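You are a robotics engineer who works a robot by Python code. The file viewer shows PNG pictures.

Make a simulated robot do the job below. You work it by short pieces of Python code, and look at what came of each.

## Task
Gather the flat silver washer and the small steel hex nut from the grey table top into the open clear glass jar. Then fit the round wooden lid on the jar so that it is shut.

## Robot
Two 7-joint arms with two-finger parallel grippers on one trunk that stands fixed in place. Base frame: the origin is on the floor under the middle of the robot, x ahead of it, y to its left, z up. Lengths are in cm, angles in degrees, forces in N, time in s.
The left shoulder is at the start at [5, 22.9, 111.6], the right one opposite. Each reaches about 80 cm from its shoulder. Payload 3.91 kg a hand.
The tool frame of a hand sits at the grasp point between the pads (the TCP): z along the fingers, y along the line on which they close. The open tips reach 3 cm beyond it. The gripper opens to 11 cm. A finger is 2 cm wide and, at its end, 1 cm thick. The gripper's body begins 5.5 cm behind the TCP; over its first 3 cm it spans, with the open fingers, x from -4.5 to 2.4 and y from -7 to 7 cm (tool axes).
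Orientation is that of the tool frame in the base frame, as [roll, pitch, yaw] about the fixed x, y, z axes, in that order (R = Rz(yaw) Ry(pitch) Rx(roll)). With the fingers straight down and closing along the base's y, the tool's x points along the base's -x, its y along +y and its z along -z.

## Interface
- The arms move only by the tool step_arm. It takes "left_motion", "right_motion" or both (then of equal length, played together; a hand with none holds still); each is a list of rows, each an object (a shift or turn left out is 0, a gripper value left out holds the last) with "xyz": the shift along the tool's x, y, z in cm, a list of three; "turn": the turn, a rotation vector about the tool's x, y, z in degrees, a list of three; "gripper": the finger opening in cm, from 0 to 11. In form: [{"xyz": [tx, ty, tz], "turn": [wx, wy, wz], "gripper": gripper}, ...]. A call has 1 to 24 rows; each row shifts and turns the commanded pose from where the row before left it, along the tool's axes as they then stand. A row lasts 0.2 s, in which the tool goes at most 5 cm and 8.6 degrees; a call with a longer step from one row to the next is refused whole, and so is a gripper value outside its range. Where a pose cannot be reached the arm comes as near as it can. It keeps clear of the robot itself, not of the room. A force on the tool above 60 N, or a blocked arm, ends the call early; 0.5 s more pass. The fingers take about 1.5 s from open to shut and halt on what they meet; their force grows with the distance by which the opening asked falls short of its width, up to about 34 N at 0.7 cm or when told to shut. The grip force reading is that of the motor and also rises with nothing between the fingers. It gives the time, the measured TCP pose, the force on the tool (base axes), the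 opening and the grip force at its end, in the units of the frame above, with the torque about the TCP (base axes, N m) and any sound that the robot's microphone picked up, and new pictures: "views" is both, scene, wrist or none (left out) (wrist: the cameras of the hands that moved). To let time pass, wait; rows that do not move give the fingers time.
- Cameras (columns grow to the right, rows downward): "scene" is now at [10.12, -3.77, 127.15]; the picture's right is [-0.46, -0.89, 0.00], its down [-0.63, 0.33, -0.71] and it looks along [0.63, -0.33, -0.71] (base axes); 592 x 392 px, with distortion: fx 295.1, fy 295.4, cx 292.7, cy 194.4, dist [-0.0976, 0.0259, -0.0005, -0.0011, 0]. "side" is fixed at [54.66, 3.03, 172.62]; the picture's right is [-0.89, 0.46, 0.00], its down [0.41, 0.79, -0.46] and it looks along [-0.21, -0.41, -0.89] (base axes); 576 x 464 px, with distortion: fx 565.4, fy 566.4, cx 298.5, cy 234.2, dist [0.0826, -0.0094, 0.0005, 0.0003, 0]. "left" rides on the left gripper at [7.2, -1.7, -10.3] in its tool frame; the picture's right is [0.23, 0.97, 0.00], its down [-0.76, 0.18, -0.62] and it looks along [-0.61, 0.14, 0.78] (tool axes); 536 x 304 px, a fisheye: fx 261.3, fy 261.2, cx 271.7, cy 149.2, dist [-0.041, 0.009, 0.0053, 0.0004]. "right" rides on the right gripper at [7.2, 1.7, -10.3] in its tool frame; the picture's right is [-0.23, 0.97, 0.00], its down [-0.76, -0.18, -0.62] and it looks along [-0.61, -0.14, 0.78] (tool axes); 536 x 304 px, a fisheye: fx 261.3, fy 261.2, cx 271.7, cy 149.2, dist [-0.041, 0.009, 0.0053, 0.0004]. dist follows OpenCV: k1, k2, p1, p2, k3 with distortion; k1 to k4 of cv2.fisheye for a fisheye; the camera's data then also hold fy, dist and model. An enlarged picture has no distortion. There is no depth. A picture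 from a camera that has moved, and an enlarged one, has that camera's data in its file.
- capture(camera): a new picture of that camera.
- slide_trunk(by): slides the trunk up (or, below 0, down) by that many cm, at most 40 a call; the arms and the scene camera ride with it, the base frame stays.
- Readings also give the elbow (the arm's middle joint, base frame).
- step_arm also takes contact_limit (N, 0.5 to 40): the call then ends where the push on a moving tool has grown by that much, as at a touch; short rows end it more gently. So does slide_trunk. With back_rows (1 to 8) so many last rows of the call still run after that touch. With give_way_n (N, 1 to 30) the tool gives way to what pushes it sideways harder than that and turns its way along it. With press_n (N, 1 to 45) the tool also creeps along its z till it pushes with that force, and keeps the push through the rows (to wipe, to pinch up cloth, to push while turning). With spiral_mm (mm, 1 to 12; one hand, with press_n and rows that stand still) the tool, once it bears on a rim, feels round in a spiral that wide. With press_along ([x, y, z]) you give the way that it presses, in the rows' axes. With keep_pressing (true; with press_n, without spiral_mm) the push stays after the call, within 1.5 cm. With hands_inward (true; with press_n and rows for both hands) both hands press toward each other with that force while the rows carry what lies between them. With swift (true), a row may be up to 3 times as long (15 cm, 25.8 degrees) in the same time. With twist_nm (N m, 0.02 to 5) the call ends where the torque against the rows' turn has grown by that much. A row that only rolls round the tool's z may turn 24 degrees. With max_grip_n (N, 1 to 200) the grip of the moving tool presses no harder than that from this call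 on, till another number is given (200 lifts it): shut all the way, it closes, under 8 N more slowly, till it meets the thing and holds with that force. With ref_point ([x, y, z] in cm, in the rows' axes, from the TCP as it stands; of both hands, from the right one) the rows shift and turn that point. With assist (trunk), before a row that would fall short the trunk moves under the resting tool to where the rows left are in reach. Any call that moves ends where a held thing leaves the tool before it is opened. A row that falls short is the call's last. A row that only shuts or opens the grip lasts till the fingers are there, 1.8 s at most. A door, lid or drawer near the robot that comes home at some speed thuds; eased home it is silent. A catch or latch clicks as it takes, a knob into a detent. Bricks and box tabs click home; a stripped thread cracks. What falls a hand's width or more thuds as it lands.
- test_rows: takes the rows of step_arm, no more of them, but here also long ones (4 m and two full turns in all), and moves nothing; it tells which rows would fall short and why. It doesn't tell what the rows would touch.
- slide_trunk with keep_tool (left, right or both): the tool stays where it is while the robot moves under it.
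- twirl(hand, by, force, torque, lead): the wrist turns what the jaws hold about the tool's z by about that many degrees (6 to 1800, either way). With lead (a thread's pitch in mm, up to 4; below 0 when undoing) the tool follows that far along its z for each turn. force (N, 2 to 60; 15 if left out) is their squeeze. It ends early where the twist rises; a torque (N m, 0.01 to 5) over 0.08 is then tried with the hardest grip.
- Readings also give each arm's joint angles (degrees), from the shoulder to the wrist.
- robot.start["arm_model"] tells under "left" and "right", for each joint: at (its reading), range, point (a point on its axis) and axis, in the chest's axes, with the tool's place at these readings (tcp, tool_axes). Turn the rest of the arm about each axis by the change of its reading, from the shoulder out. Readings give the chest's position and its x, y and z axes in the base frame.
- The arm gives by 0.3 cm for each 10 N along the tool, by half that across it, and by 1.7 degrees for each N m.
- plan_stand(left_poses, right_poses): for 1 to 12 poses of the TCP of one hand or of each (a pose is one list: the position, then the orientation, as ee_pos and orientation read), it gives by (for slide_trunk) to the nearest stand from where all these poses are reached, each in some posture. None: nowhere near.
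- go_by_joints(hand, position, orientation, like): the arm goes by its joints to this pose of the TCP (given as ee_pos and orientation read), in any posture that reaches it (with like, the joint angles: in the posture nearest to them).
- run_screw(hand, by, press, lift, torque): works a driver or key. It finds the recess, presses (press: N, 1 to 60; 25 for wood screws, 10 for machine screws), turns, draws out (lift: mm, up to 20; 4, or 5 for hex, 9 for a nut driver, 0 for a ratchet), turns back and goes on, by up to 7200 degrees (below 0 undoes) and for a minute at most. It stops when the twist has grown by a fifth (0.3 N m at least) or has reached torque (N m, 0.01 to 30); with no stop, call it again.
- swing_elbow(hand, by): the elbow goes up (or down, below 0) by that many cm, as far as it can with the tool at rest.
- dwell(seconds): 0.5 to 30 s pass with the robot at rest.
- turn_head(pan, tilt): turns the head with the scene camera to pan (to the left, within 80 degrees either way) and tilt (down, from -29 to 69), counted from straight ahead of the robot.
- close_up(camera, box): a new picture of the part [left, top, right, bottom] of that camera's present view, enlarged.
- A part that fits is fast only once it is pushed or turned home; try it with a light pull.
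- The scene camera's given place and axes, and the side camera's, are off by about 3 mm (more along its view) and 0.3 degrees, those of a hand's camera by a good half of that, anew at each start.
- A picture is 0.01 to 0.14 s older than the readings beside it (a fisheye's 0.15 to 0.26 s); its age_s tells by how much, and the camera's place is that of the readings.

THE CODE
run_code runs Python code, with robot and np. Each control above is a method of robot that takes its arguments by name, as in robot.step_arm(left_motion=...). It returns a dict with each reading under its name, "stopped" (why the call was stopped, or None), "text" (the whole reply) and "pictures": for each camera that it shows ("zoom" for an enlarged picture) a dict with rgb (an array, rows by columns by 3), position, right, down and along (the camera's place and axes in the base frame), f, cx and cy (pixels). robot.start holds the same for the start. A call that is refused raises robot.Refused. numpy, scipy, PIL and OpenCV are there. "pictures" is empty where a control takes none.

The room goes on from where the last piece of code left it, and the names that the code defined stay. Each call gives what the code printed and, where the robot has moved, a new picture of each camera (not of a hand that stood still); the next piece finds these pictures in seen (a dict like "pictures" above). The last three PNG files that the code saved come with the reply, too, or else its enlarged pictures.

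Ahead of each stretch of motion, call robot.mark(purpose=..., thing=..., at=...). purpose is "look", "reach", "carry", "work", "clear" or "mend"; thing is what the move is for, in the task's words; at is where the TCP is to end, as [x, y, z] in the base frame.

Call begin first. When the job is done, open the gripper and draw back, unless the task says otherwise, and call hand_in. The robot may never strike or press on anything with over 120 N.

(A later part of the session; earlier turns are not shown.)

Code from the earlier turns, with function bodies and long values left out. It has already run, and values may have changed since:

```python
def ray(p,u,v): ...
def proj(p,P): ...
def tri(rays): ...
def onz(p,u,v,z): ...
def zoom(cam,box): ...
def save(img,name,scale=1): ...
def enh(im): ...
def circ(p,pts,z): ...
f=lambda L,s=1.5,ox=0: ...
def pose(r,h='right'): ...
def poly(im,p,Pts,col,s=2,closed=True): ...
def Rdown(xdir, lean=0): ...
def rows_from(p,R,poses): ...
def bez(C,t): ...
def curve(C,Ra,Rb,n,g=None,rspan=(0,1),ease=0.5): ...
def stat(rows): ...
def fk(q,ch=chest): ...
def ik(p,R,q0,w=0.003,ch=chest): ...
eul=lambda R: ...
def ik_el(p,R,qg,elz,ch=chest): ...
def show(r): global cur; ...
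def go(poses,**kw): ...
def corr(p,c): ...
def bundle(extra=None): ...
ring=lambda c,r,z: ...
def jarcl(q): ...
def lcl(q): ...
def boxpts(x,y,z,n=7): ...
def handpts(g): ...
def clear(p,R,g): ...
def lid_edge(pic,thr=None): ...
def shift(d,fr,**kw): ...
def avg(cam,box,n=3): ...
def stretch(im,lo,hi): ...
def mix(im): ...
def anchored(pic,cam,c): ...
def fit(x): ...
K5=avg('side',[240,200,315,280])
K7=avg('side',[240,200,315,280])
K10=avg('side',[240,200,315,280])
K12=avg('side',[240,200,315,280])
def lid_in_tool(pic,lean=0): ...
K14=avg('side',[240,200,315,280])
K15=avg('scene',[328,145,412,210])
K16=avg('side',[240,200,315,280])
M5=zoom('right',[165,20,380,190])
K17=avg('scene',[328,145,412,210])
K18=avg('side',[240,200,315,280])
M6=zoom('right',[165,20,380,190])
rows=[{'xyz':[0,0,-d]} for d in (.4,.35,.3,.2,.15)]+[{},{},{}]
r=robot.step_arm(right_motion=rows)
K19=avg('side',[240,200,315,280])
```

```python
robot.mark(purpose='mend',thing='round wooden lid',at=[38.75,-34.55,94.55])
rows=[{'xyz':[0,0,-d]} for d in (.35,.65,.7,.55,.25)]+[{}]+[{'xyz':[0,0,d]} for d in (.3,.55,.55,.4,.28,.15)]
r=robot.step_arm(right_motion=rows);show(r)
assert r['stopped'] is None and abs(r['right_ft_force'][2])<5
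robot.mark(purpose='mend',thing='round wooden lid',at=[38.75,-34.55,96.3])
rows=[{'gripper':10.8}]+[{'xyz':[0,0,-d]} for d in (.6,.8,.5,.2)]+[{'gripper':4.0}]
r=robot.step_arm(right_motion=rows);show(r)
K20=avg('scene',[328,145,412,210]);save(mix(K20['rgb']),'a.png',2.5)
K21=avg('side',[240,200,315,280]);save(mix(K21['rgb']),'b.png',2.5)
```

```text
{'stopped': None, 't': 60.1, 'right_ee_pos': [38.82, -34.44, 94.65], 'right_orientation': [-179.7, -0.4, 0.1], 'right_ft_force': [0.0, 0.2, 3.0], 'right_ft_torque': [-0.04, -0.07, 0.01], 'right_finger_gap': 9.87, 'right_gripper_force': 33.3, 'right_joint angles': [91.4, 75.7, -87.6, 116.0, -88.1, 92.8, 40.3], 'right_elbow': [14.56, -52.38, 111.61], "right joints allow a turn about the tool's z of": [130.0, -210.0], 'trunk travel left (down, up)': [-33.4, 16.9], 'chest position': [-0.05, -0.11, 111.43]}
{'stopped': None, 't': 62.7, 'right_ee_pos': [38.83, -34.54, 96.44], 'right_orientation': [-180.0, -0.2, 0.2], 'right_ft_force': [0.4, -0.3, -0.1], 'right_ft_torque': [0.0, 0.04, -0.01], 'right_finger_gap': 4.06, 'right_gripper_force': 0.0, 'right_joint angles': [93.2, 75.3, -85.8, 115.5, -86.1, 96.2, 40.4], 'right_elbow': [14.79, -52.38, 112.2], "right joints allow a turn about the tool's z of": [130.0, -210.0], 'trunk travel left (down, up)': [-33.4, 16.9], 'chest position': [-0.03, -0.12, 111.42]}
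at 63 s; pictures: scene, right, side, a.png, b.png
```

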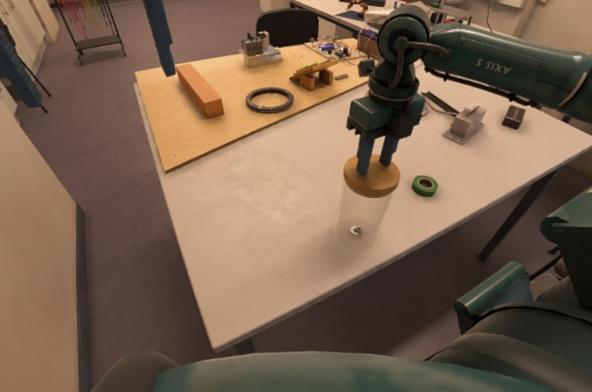

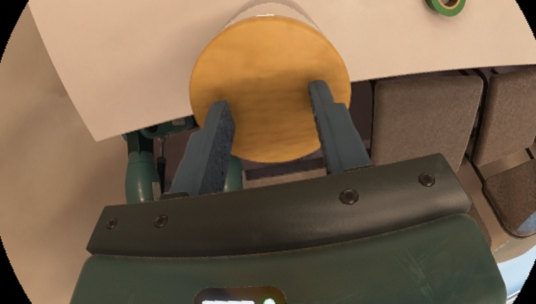

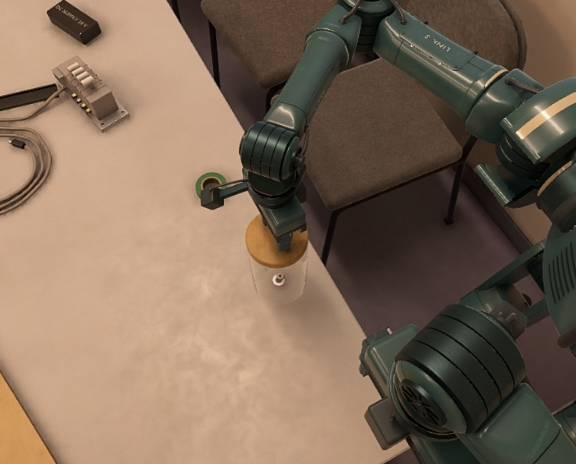

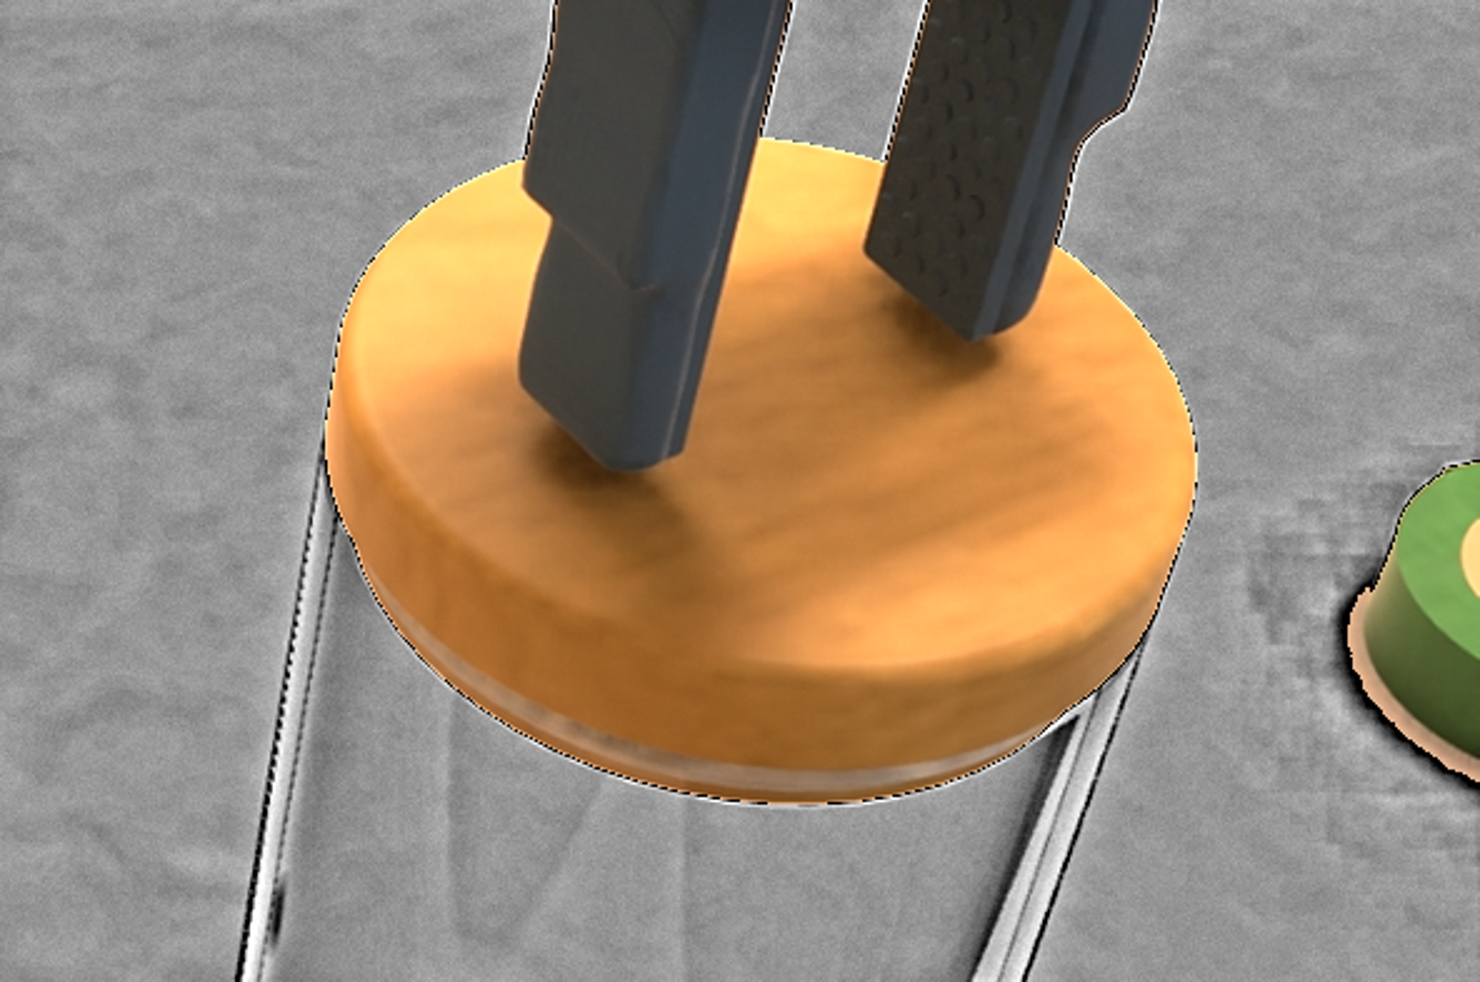

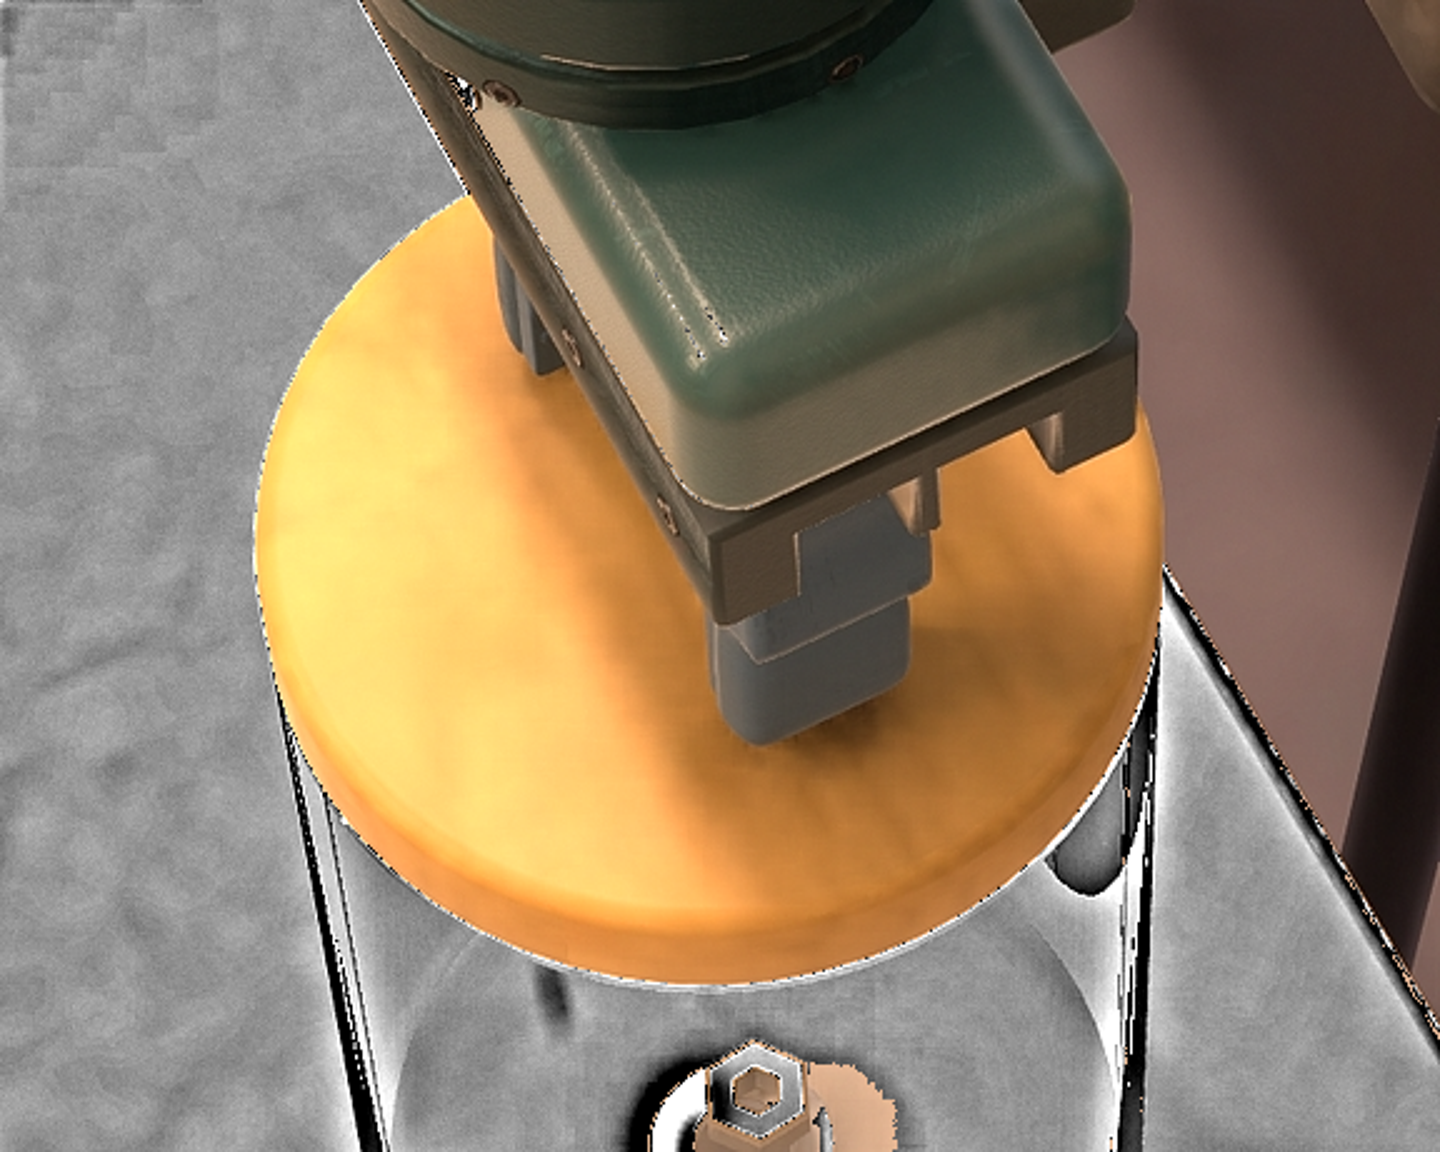

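```python
robot.mark(purpose='work',thing='round wooden lid',at=[38.75,-34.55,95.8])
r=robot.step_arm(right_motion=[{'xyz':[-0.05,0,.25]},{'xyz':[-0.03,0,.2]}],contact_limit=4);show(r)
r=robot.step_arm(right_motion=[{} for _ in range(9)],press_n=26);show(r)
K22=avg('side',[240,200,315,280]);save(mix(K22['rgb']),'b.png',2.5)
```

```text
{'stopped': None, 't': 63.4, 'right_ee_pos': [38.7, -34.54, 96.16], 'right_orientation': [-180.0, -0.2, 0.2], 'right_ft_force': [-0.8, 0.4, 0.7], 'right_ft_torque': [-0.01, 0.02, -0.01], 'right_finger_gap': 4.06, 'right_gripper_force': 0.0, 'right_joint angles': [92.7, 75.4, -86.0, 115.8, -86.5, 95.6, 40.5], 'right_elbow': [14.47, -52.21, 112.13], "right joints allow a turn about the tool's z of": [130.0, -210.0], 'trunk travel left (down, up)': [-33.4, 16.9], 'chest position': [-0.03, -0.12, 111.42]}
{'stopped': None, 't': 65.4, 'right_ee_pos': [38.82, -34.43, 96.02], 'right_orientation': [179.9, -0.3, 0.0], 'right_ft_force': [-1.2, -1.1, 25.2], 'right_mean force': [-1.69, -1.43, 21.65], 'right_ft_torque': [-0.09, 0.24, -0.03], 'right_finger_gap': 4.06, 'right_gripper_force': 0.0, 'right_joint angles': [92.2, 75.5, -85.8, 115.8, -86.9, 95.1, 40.4], 'right_elbow': [14.51, -52.41, 111.84], "right joints allow a turn about the tool's z of": [130.0, -210.0], 'trunk travel left (down, up)': [-33.4, 16.9], 'chest position': [-0.13, 0.02, 111.35], 'heard': 'snap'}
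at 65 s; pictures: scene, right, side, b.png
```

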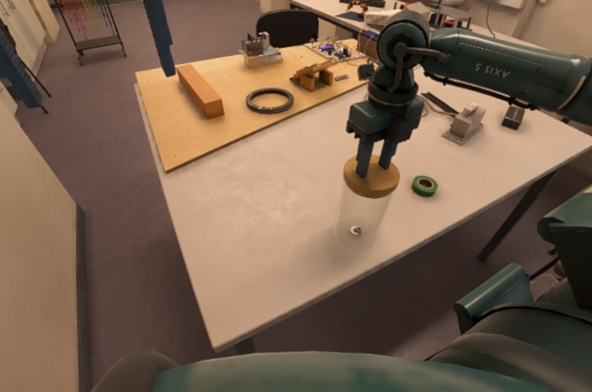

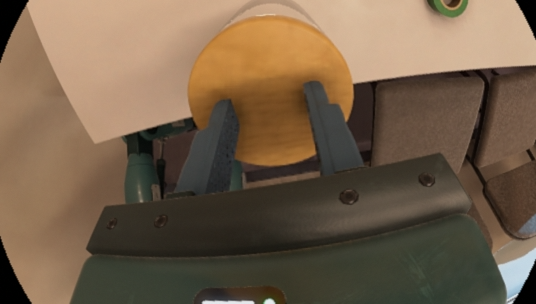

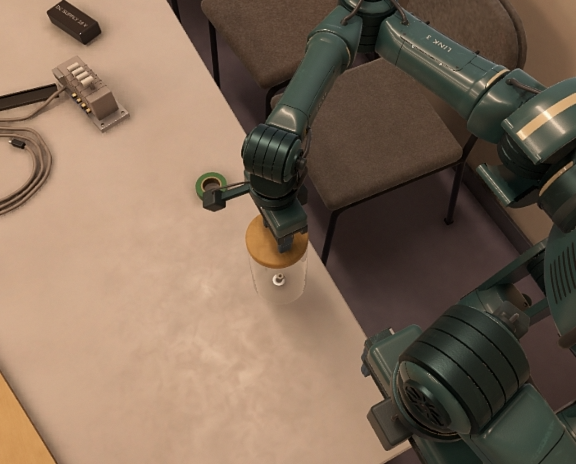

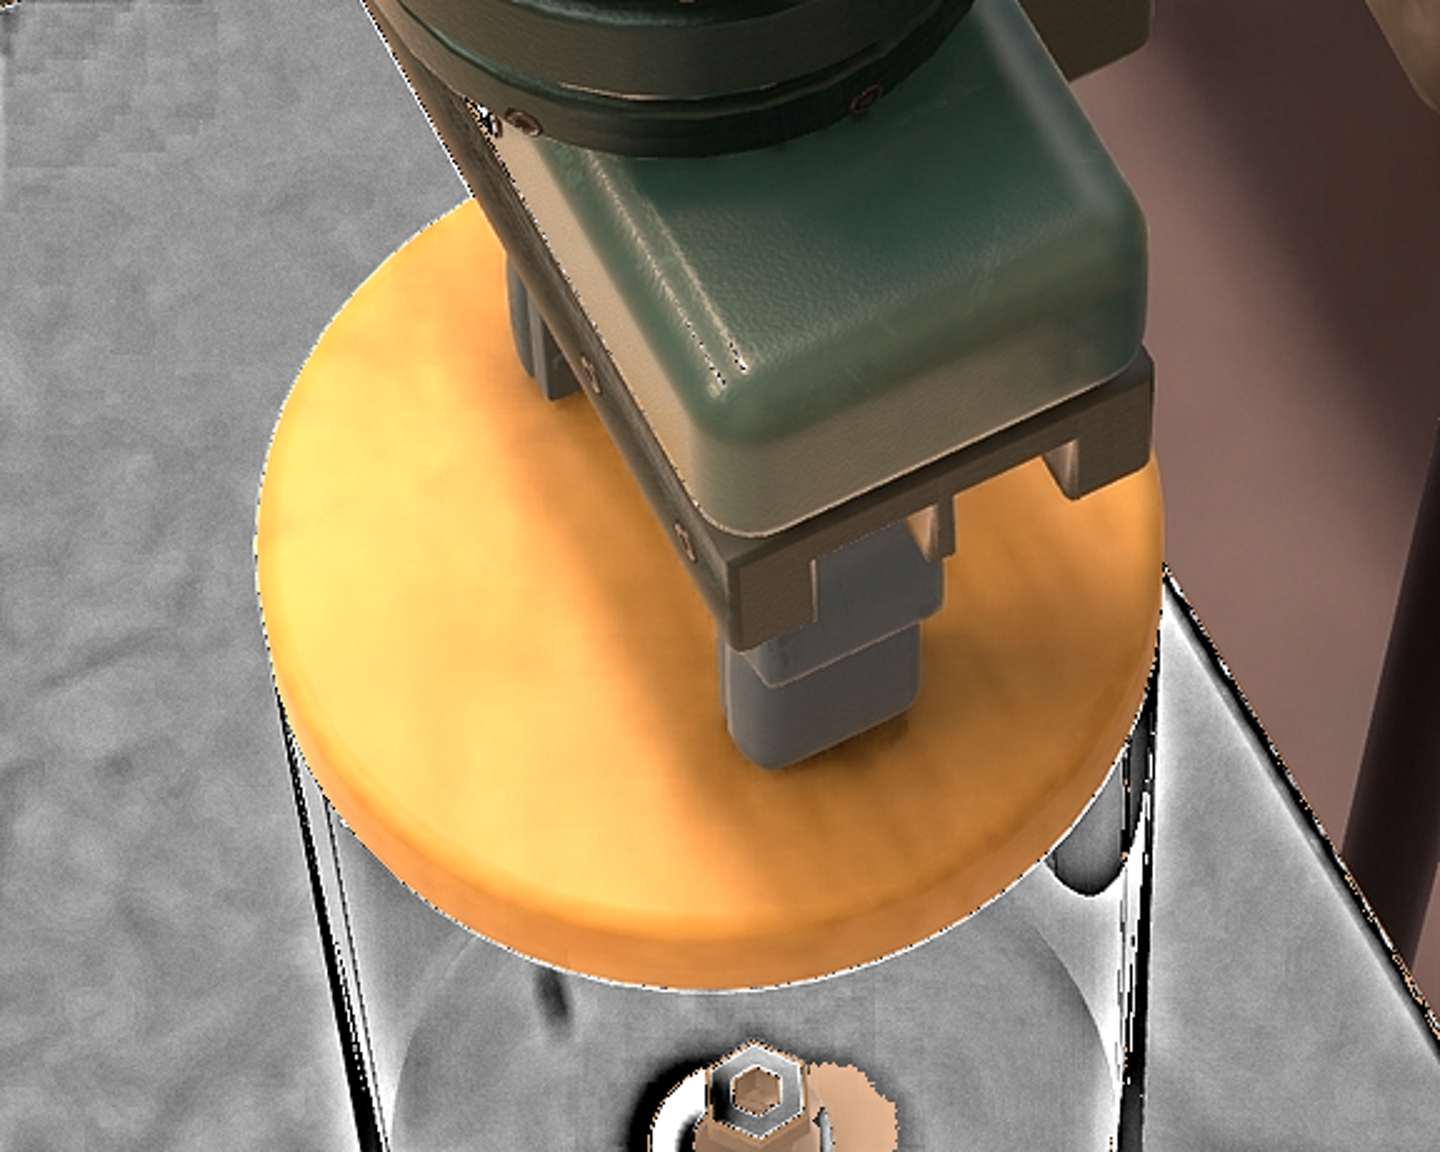

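```python
robot.mark(purpose='clear',thing='round wooden lid',at=[38.75,-34.55,96.7])
rows=[{'xyz':[0,0,-d]} for d in (.35,.35,.3,.3,.35,.25)]+[{'gripper':10.9}]
r=robot.step_arm(right_motion=rows);show(r)
K23=avg('side',[240,200,315,280]);save(mix(K23['rgb']),'b.png',2.5)
K24=avg('scene',[328,145,412,210]);save(mix(K24['rgb']),'a.png',2.5)
def edge_y(pic):
    im=pic['rgb'].astype(float);s=((im[...,0]-im[...,2])/(im[...,0]+5))[380:412,265:305].mean(1)
    s=(s-s[-5:].mean())/(s[3:8].mean()-s[-5:].mean());return 388+np.clip(s[8:],0,1.1).sum()
for n,k in (('first touch',K5),('press1',K7),('press1b',K10),('pop1',K12),('loose',K14),('press2',K18),('pop2',K19),('loose2',K21),('press3',K22),('now',K23)): print(n,round(edge_y(k),2))
```

```text
{'stopped': None, 't': 67.7, 'right_ee_pos': [38.62, -34.5, 96.69], 'right_orientation': [-179.9, -0.1, 0.1], 'right_ft_force': [-0.3, -0.1, -0.1], 'right_ft_torque': [0.02, 0.03, 0.05], 'right_finger_gap': 10.9, 'right_gripper_force': 0.0, 'right_joint angles': [92.7, 75.5, -84.8, 115.7, -86.0, 96.6, 40.5], 'right_elbow': [14.75, -52.36, 111.91], "right joints allow a turn about the tool's z of": [130.0, -210.0], 'trunk travel left (down, up)': [-33.4, 16.9], 'chest position': [0.03, 0.0, 111.3]}
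first touch 392.93
press1 394.63
press1b 394.9
pop1 391.8
loose 392.51
press2 395.25
pop2 394.99
loose2 393.25
press3 395.09
now 394.99
at 68 s; pictures: scene, right, side, b.png, a.png
```

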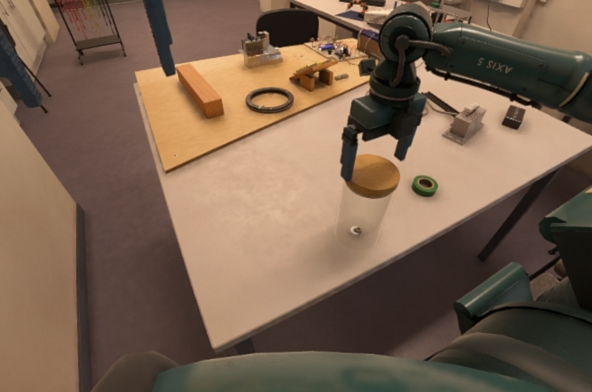

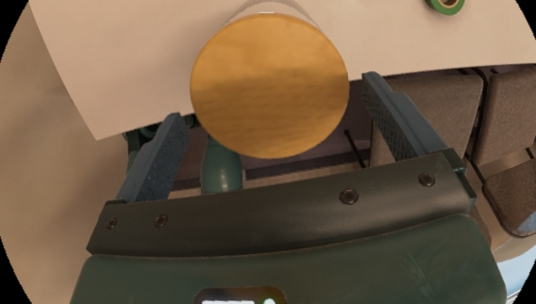

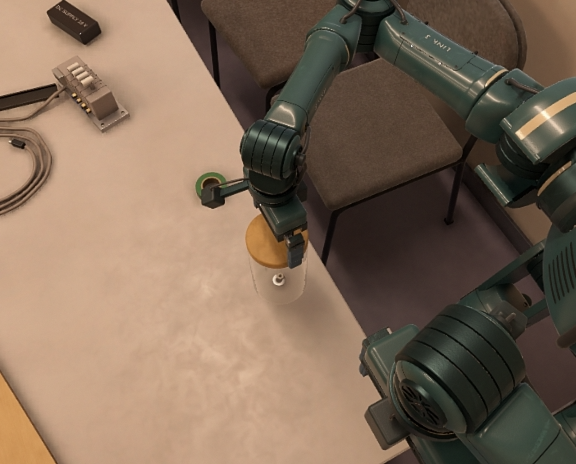

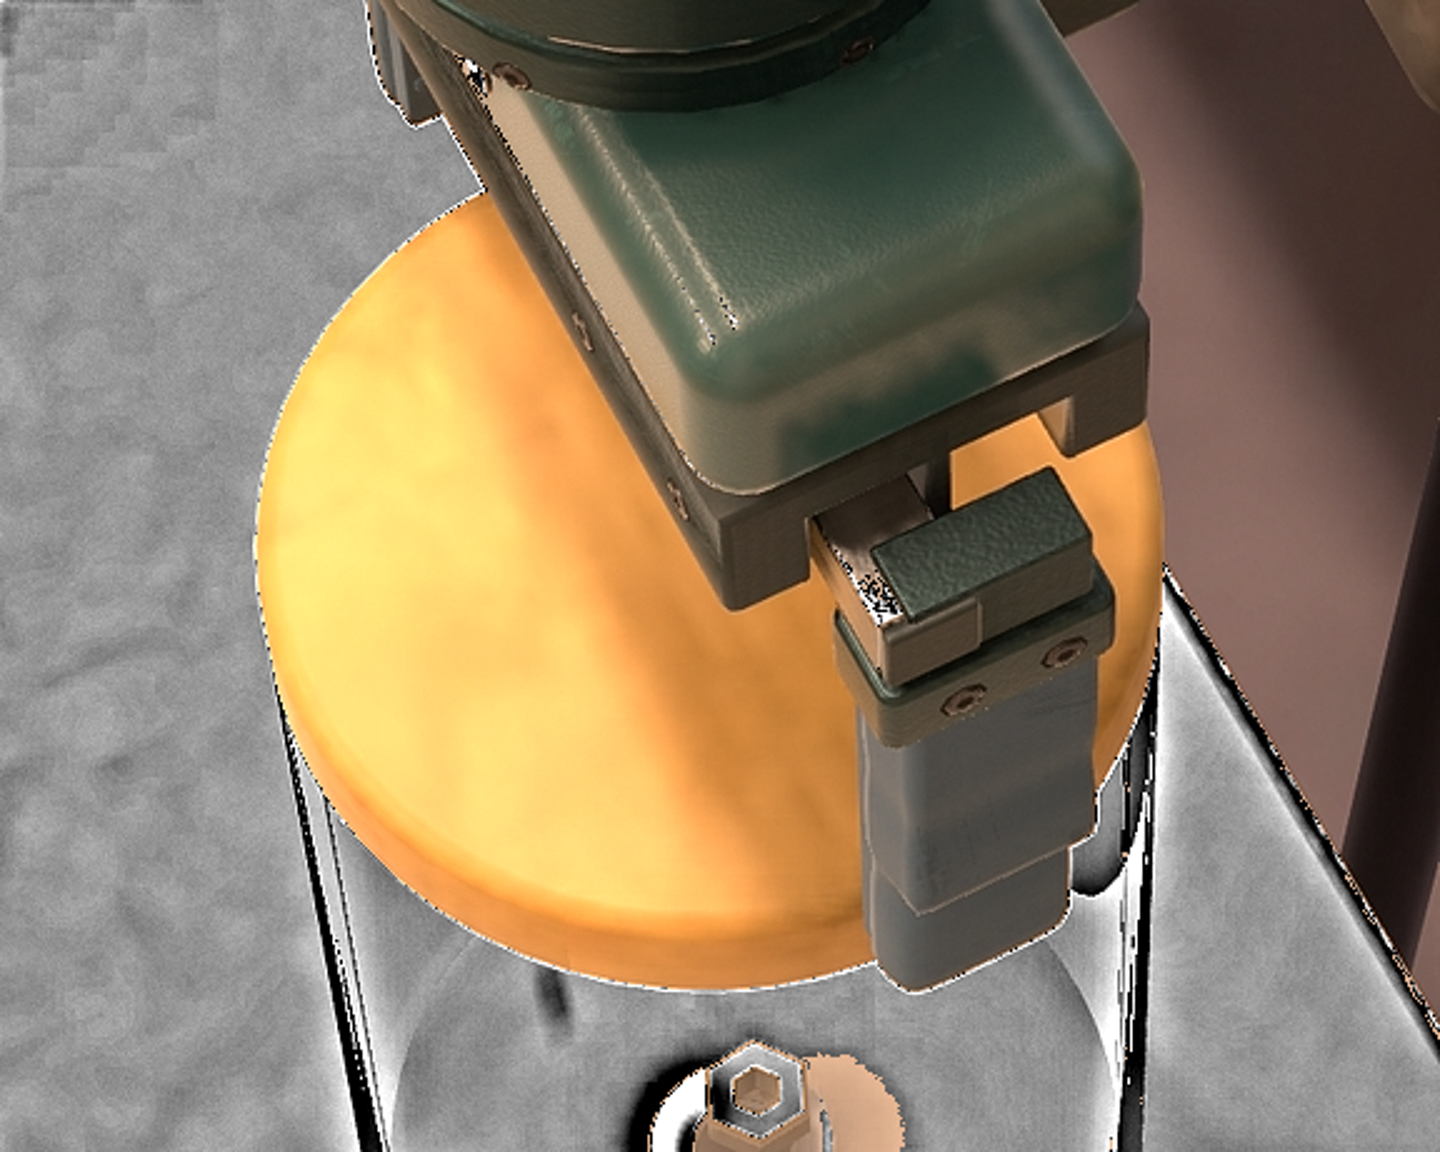

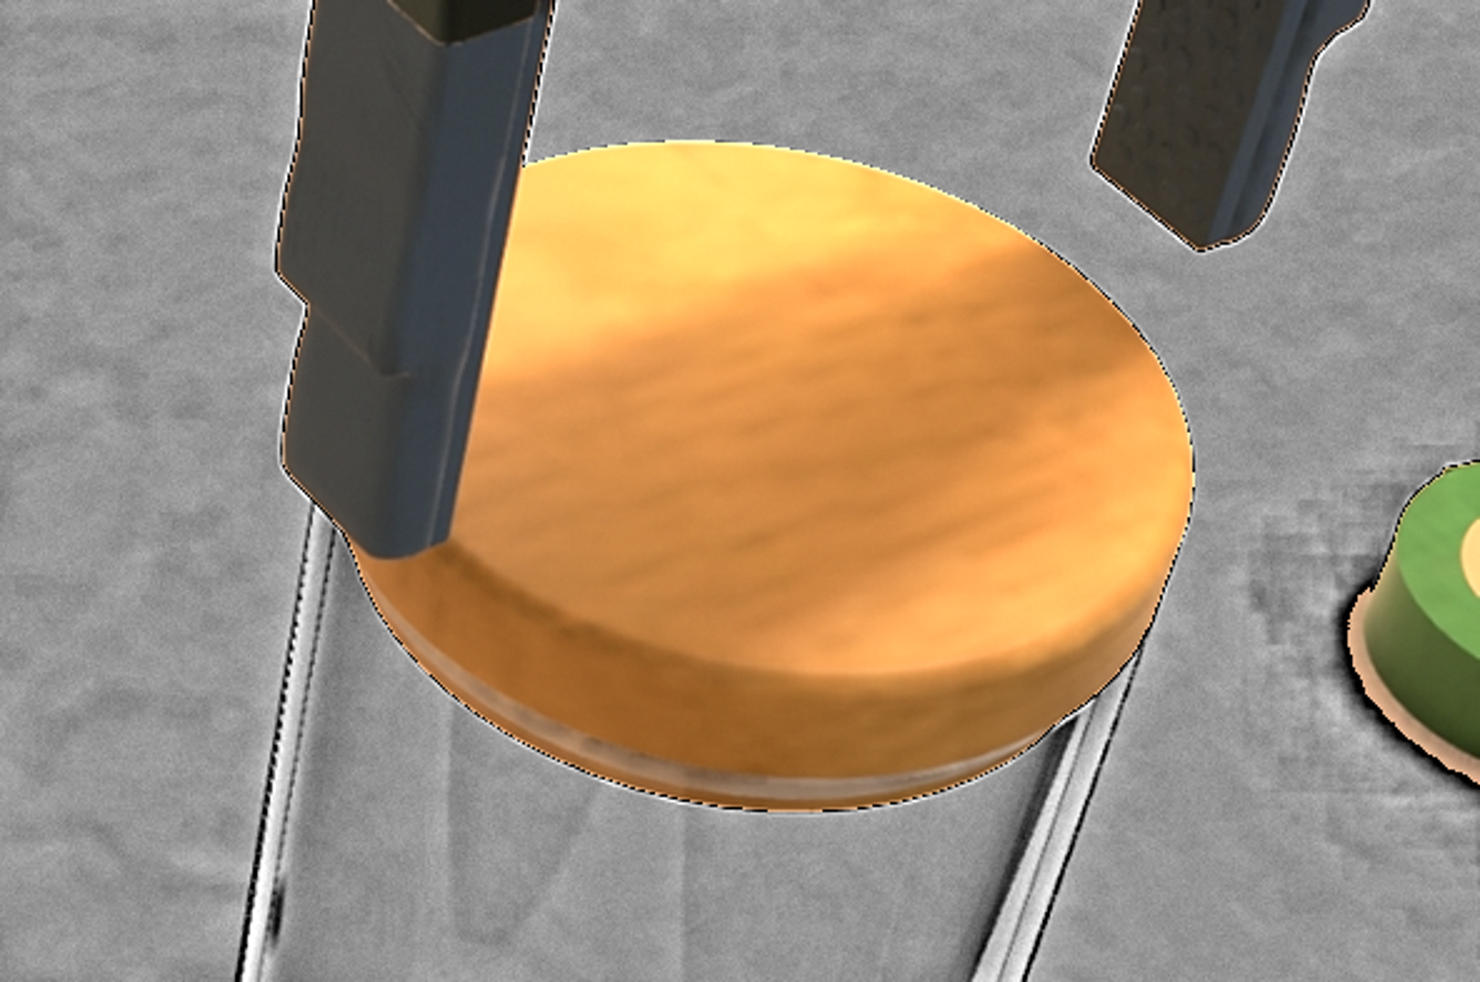

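```python
M7=zoom('right',[165,5,380,175]);q=lid_in_tool(M7);e=lid_edge(M7);e=e[e[:,1]>e[:,1].min()+0.3*np.ptp(e[:,1])][::5]
best=min(((abs(circ(q,e,z)[2]-4.96),z) for z in np.arange(-4.4,-3.2,0.05)))[1];c=circ(q,e,best);print(best,c)
p,R=pose(cur);d=np.array([c[0],c[1]+0.03,best+2.3]);print(d)
assert np.abs(d[:2]).max()<0.3 and -2<d[2]<-1.2
robot.mark(purpose='reach',thing='round wooden lid',at=[float(v) for v in p+d])
rows=[{'xyz':[float(v) for v in R.T@d*k]} for k in (.2,.35,.3,.15)]+[{'gripper':0}]
r=robot.step_arm(right_motion=rows,max_grip_n=15);show(r)
Kb=avg('scene',[330,205,386,255])
if not r.get('heard'):
    robot.mark(purpose='work',thing='round wooden lid',at=[float(v) for v in p+d+[0,0,.4]])
    r=robot.step_arm(right_motion=[{'xyz':[0,0,-.12]} for _ in range(4)]+[{},{},{}]);show(r)
Ka=avg('scene',[330,205,386,255])
save(np.hstack([Kb['rgb'],Ka['rgb']]),'a.png',1.4)
K25=avg('side',[240,200,315,280]);save(mix(K25['rgb']),'b.png',2.5)
```

```text
-3.950000000000002 [0.068 0.011 4.967 0.016]
[ 0.068  0.041 -1.65 ]
{'stopped': None, 't': 69.8, 'right_ee_pos': [38.83, -34.49, 94.92], 'right_orientation': [180.0, 0.0, 0.1], 'right_ft_force': [0.2, 0.6, -0.1], 'right_ft_torque': [0.01, 0.02, 0.0], 'right_finger_gap': 9.92, 'right_gripper_force': 13.5, 'right_joint angles': [90.6, 75.5, -85.8, 115.9, -87.8, 94.2, 40.4], 'right_elbow': [14.47, -52.44, 111.59], "right joints allow a turn about the tool's z of": [130.0, -210.0], 'trunk travel left (down, up)': [-33.4, 16.9], 'chest position': [0.03, 0.0, 111.3]}
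{'stopped': None, 't': 71.3, 'right_ee_pos': [38.76, -34.58, 95.46], 'right_orientation': [180.0, 0.0, 0.1], 'right_ft_force': [-0.2, 0.4, -0.8], 'right_mean force': [0.12, -0.27, -0.24], 'right_ft_torque': [0.02, 0.03, -0.01], 'right_finger_gap': 9.92, 'right_gripper_force': 13.5, 'right_joint angles': [91.0, 75.4, -85.4, 115.8, -87.3, 94.8, 40.5], 'right_elbow': [14.47, -52.44, 111.59], "right joints allow a turn about the tool's z of": [130.0, -210.0], 'trunk travel left (down, up)': [-33.4, 16.9], 'chest position': [0.03, 0.0, 111.3], 'heard': 'pop'}
at 71 s; pictures: scene, right, side, a.png, b.png
```

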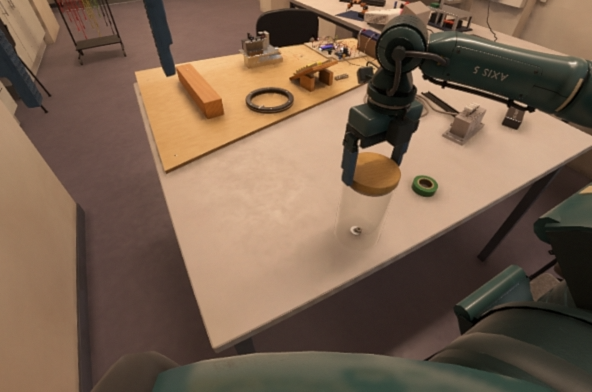

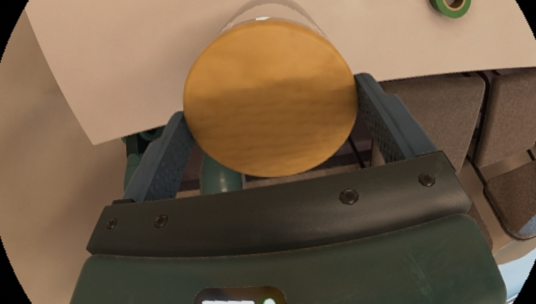

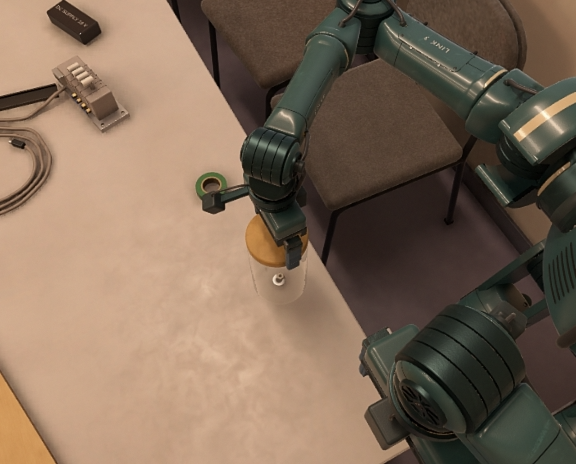

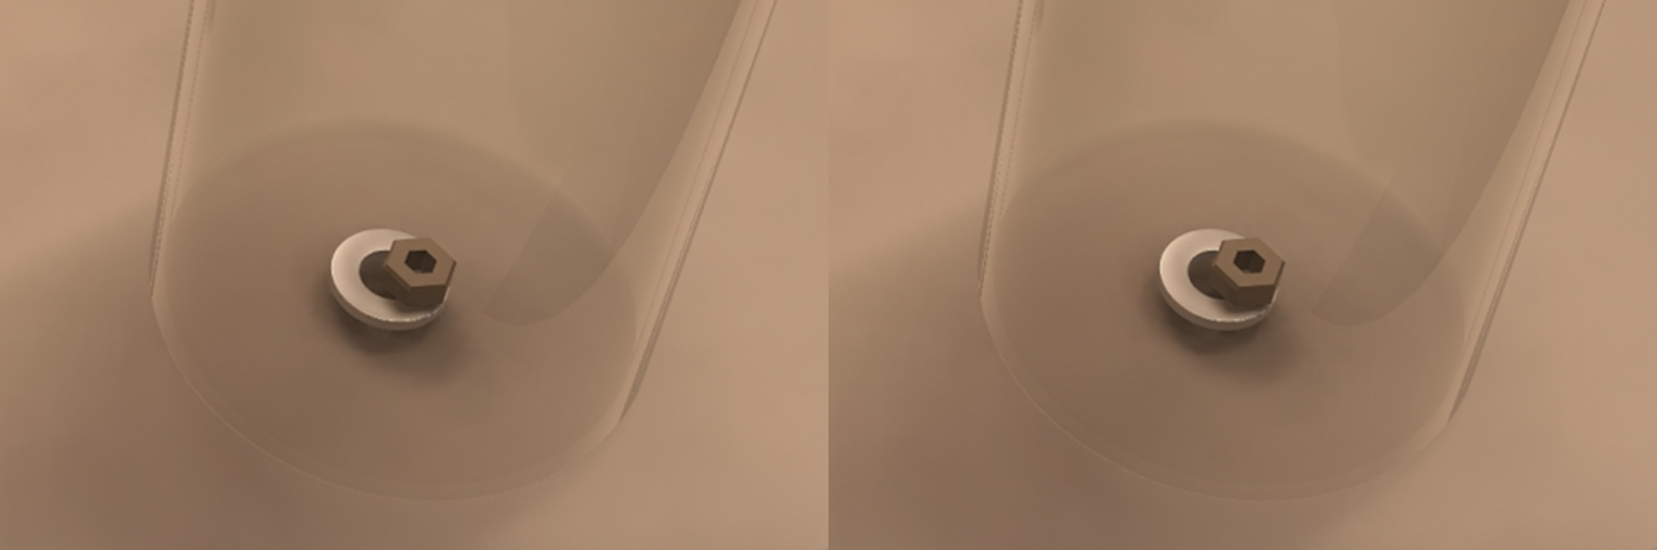

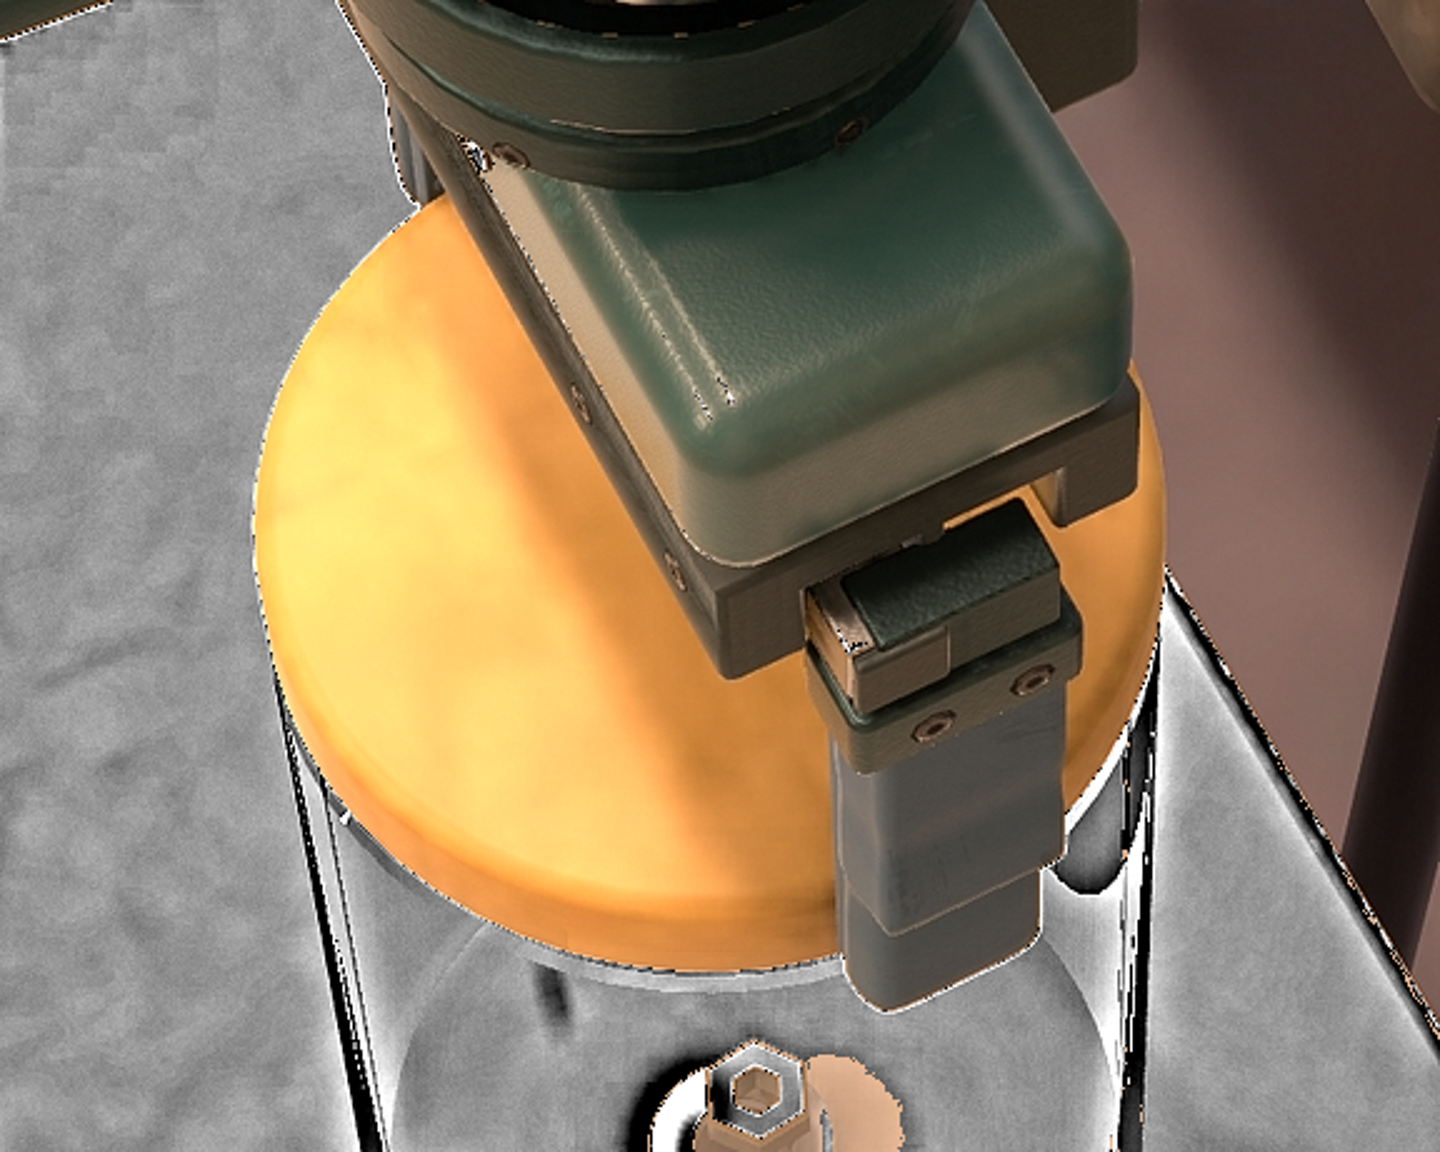

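```python
robot.mark(purpose='mend',thing='round wooden lid',at=[38.76,-34.55,95.1])
rows=[{'xyz':[0,0,-d]} for d in (.35,.65,.65,.35)]+[{}]+[{'xyz':[0,0,d]} for d in (.3,.6,.6,.45,.27,.14)]
r=robot.step_arm(right_motion=rows);show(r)
assert r['stopped'] is None and abs(r['right_ft_force'][2])<5 and not r.get('heard')
robot.mark(purpose='mend',thing='round wooden lid',at=[38.76,-34.55,96.2])
rows=[{'gripper':10.8}]+[{'xyz':[0,0,-d]} for d in (.5,.6,.35,.15)]+[{'gripper':4.0},{'xyz':[0,0,.3]},{'xyz':[0,0,.15]}]
r=robot.step_arm(right_motion=rows);show(r)
K26=avg('side',[240,200,315,280]);save(mix(K26['rgb']),'b.png',2);print(edge_y(K26))
K27=avg('scene',[328,145,412,210]);save(mix(K27['rgb']),'a.png',2)
```

```text
{'stopped': None, 't': 73.8, 'right_ee_pos': [38.81, -34.43, 95.02], 'right_orientation': [180.0, -0.1, 0.1], 'right_ft_force': [0.8, -0.1, -0.8], 'right_ft_torque': [-0.03, 0.0, 0.0], 'right_finger_gap': 9.92, 'right_gripper_force': 13.3, 'right_joint angles': [90.0, 75.5, -84.9, 116.0, -87.8, 94.5, 40.5], 'right_elbow': [14.97, -52.42, 111.54], "right joints allow a turn about the tool's z of": [130.0, -210.0], 'trunk travel left (down, up)': [-33.4, 16.9], 'chest position': [0.04, 0.0, 111.3]}
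{'stopped': None, 't': 79.4, 'right_ee_pos': [38.69, -34.53, 96.28], 'right_orientation': [180.0, -0.1, 0.1], 'right_ft_force': [-0.2, 1.2, -0.4], 'right_ft_torque': [0.01, -0.01, -0.01], 'right_finger_gap': 4.01, 'right_gripper_force': 0.0, 'right_joint angles': [90.9, 75.3, -83.6, 115.9, -86.7, 96.3, 40.7], 'right_elbow': [14.53, -52.48, 111.71], "right joints allow a turn about the tool's z of": [130.0, -210.0], 'trunk travel left (down, up)': [-33.4, 16.9], 'chest position': [0.03, 0.0, 111.3]}
393.00357429075103
at 79 s; pictures: scene, right, side, b.png, a.png
```

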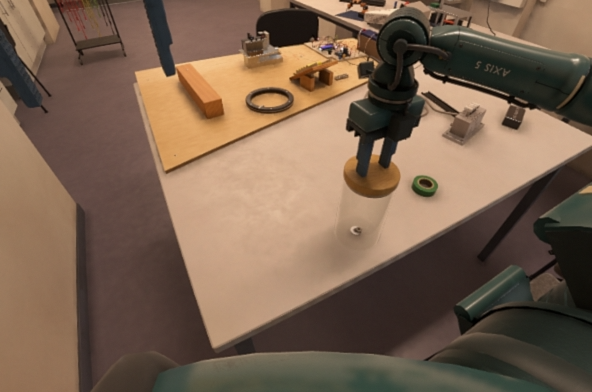

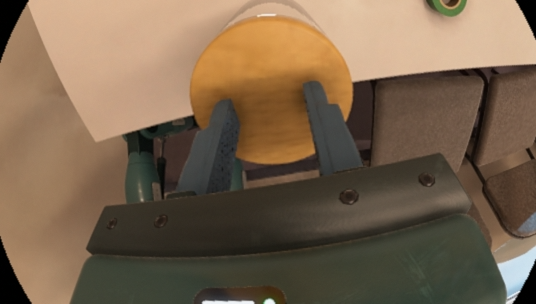

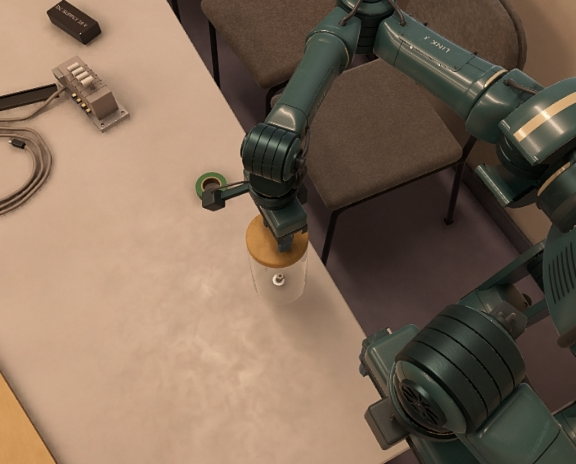

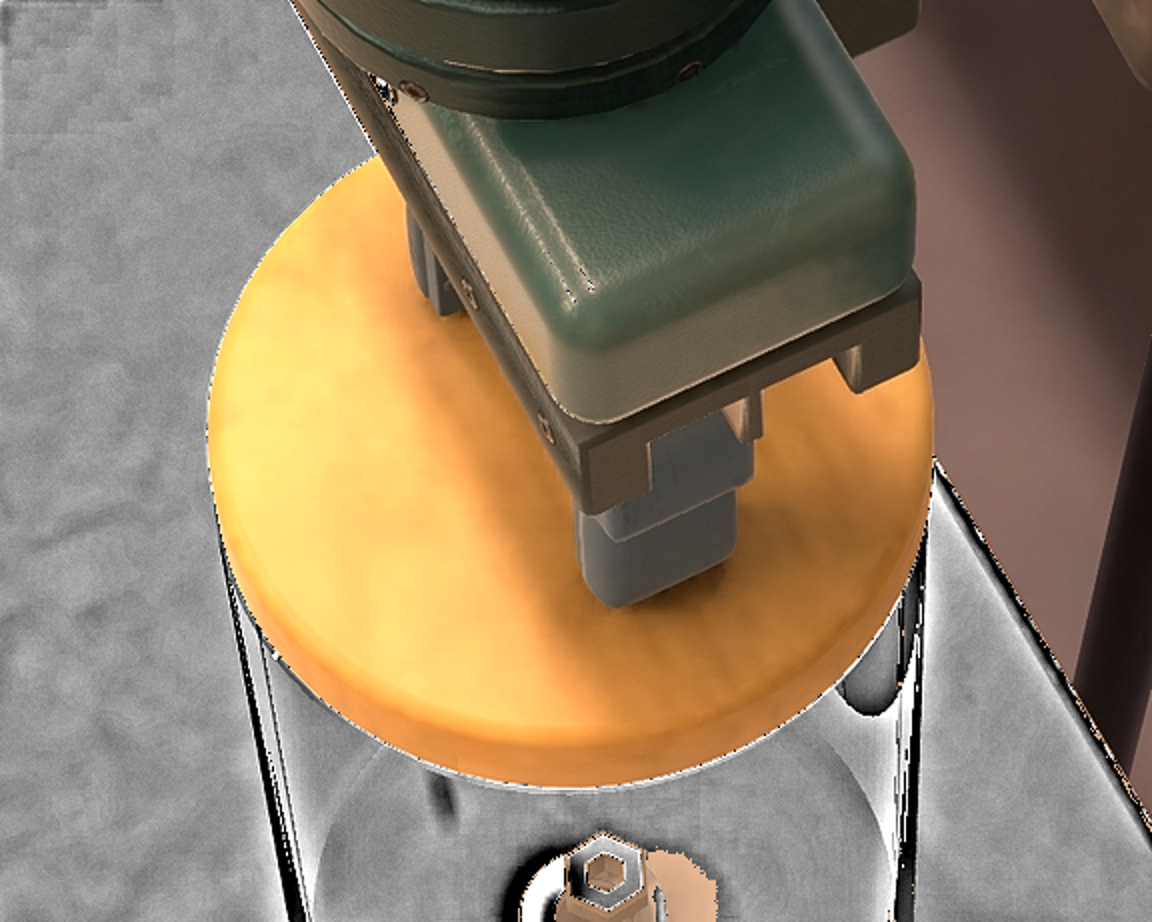

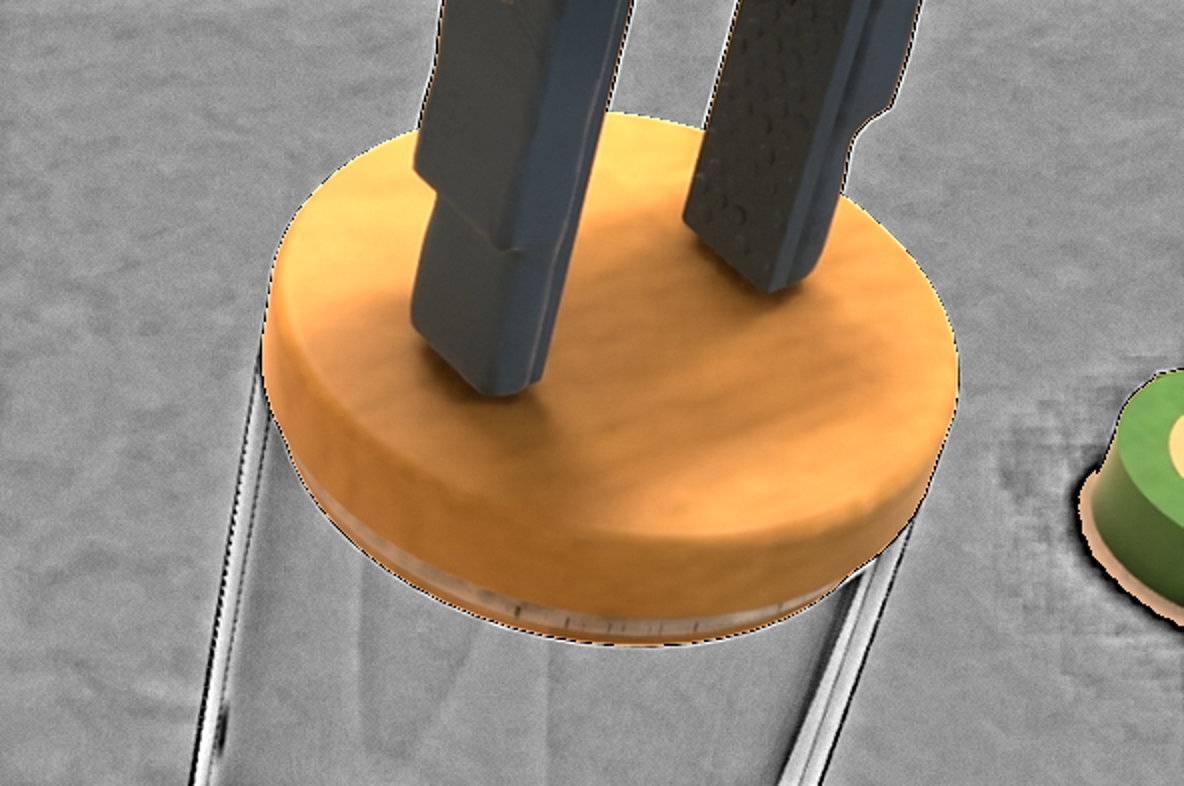

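```python
robot.mark(purpose='work',thing='round wooden lid',at=[38.75,-34.55,96.0])
r=robot.step_arm(right_motion=[{} for _ in range(11)],press_n=40,max_grip_n=200);show(r)
print(edge_y(avg('side',[240,200,315,280])))
if r.get('heard')=='snap':
    robot.mark(purpose='clear',thing='round wooden lid',at=[38.75,-34.55,96.7])
    r=robot.step_arm(right_motion=[{'xyz':[0,0,-d]} for d in (.45,.45,.4,.3,.3,.35,.25)]);show(r)
K28=avg('side',[240,200,315,280]);save(mix(K28['rgb']),'b.png',2);print(edge_y(K28))
K29=avg('scene',[328,145,412,210]);save(mix(K29['rgb']),'a.png',2)
```

```text
{'stopped': None, 't': 81.8, 'right_ee_pos': [38.8, -34.43, 96.02], 'right_orientation': [179.9, -0.6, 0.0], 'right_ft_force': [-4.1, -3.8, 39.8], 'right_mean force': [-2.56, -3.44, 31.83], 'right_ft_torque': [-0.07, 0.36, 0.04], 'right_finger_gap': 4.01, 'right_gripper_force': 0.1, 'right_joint angles': [89.9, 75.3, -83.4, 115.7, -87.4, 95.5, 40.5], 'right_elbow': [14.8, -52.35, 111.63], "right joints allow a turn about the tool's z of": [130.0, -210.0], 'trunk travel left (down, up)': [-33.4, 16.9], 'chest position': [-0.26, 0.18, 111.4], 'heard': 'snap'}
395.54057790602167
{'stopped': None, 't': 83.5, 'right_ee_pos': [38.64, -34.38, 96.5], 'right_orientation': [180.0, -0.1, 0.0], 'right_ft_force': [0.6, -0.3, -0.5], 'right_ft_torque': [-0.02, -0.02, -0.01], 'right_finger_gap': 4.01, 'right_gripper_force': 0.0, 'right_joint angles': [90.4, 75.2, -82.5, 115.8, -86.5, 96.9, 40.8], 'right_elbow': [14.71, -52.43, 111.57], "right joints allow a turn about the tool's z of": [130.0, -210.0], 'trunk travel left (down, up)': [-33.4, 16.9], 'chest position': [0.08, 0.07, 111.34]}
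395.0411601160316
at 84 s; pictures: scene, right, side, b.png, a.png
```

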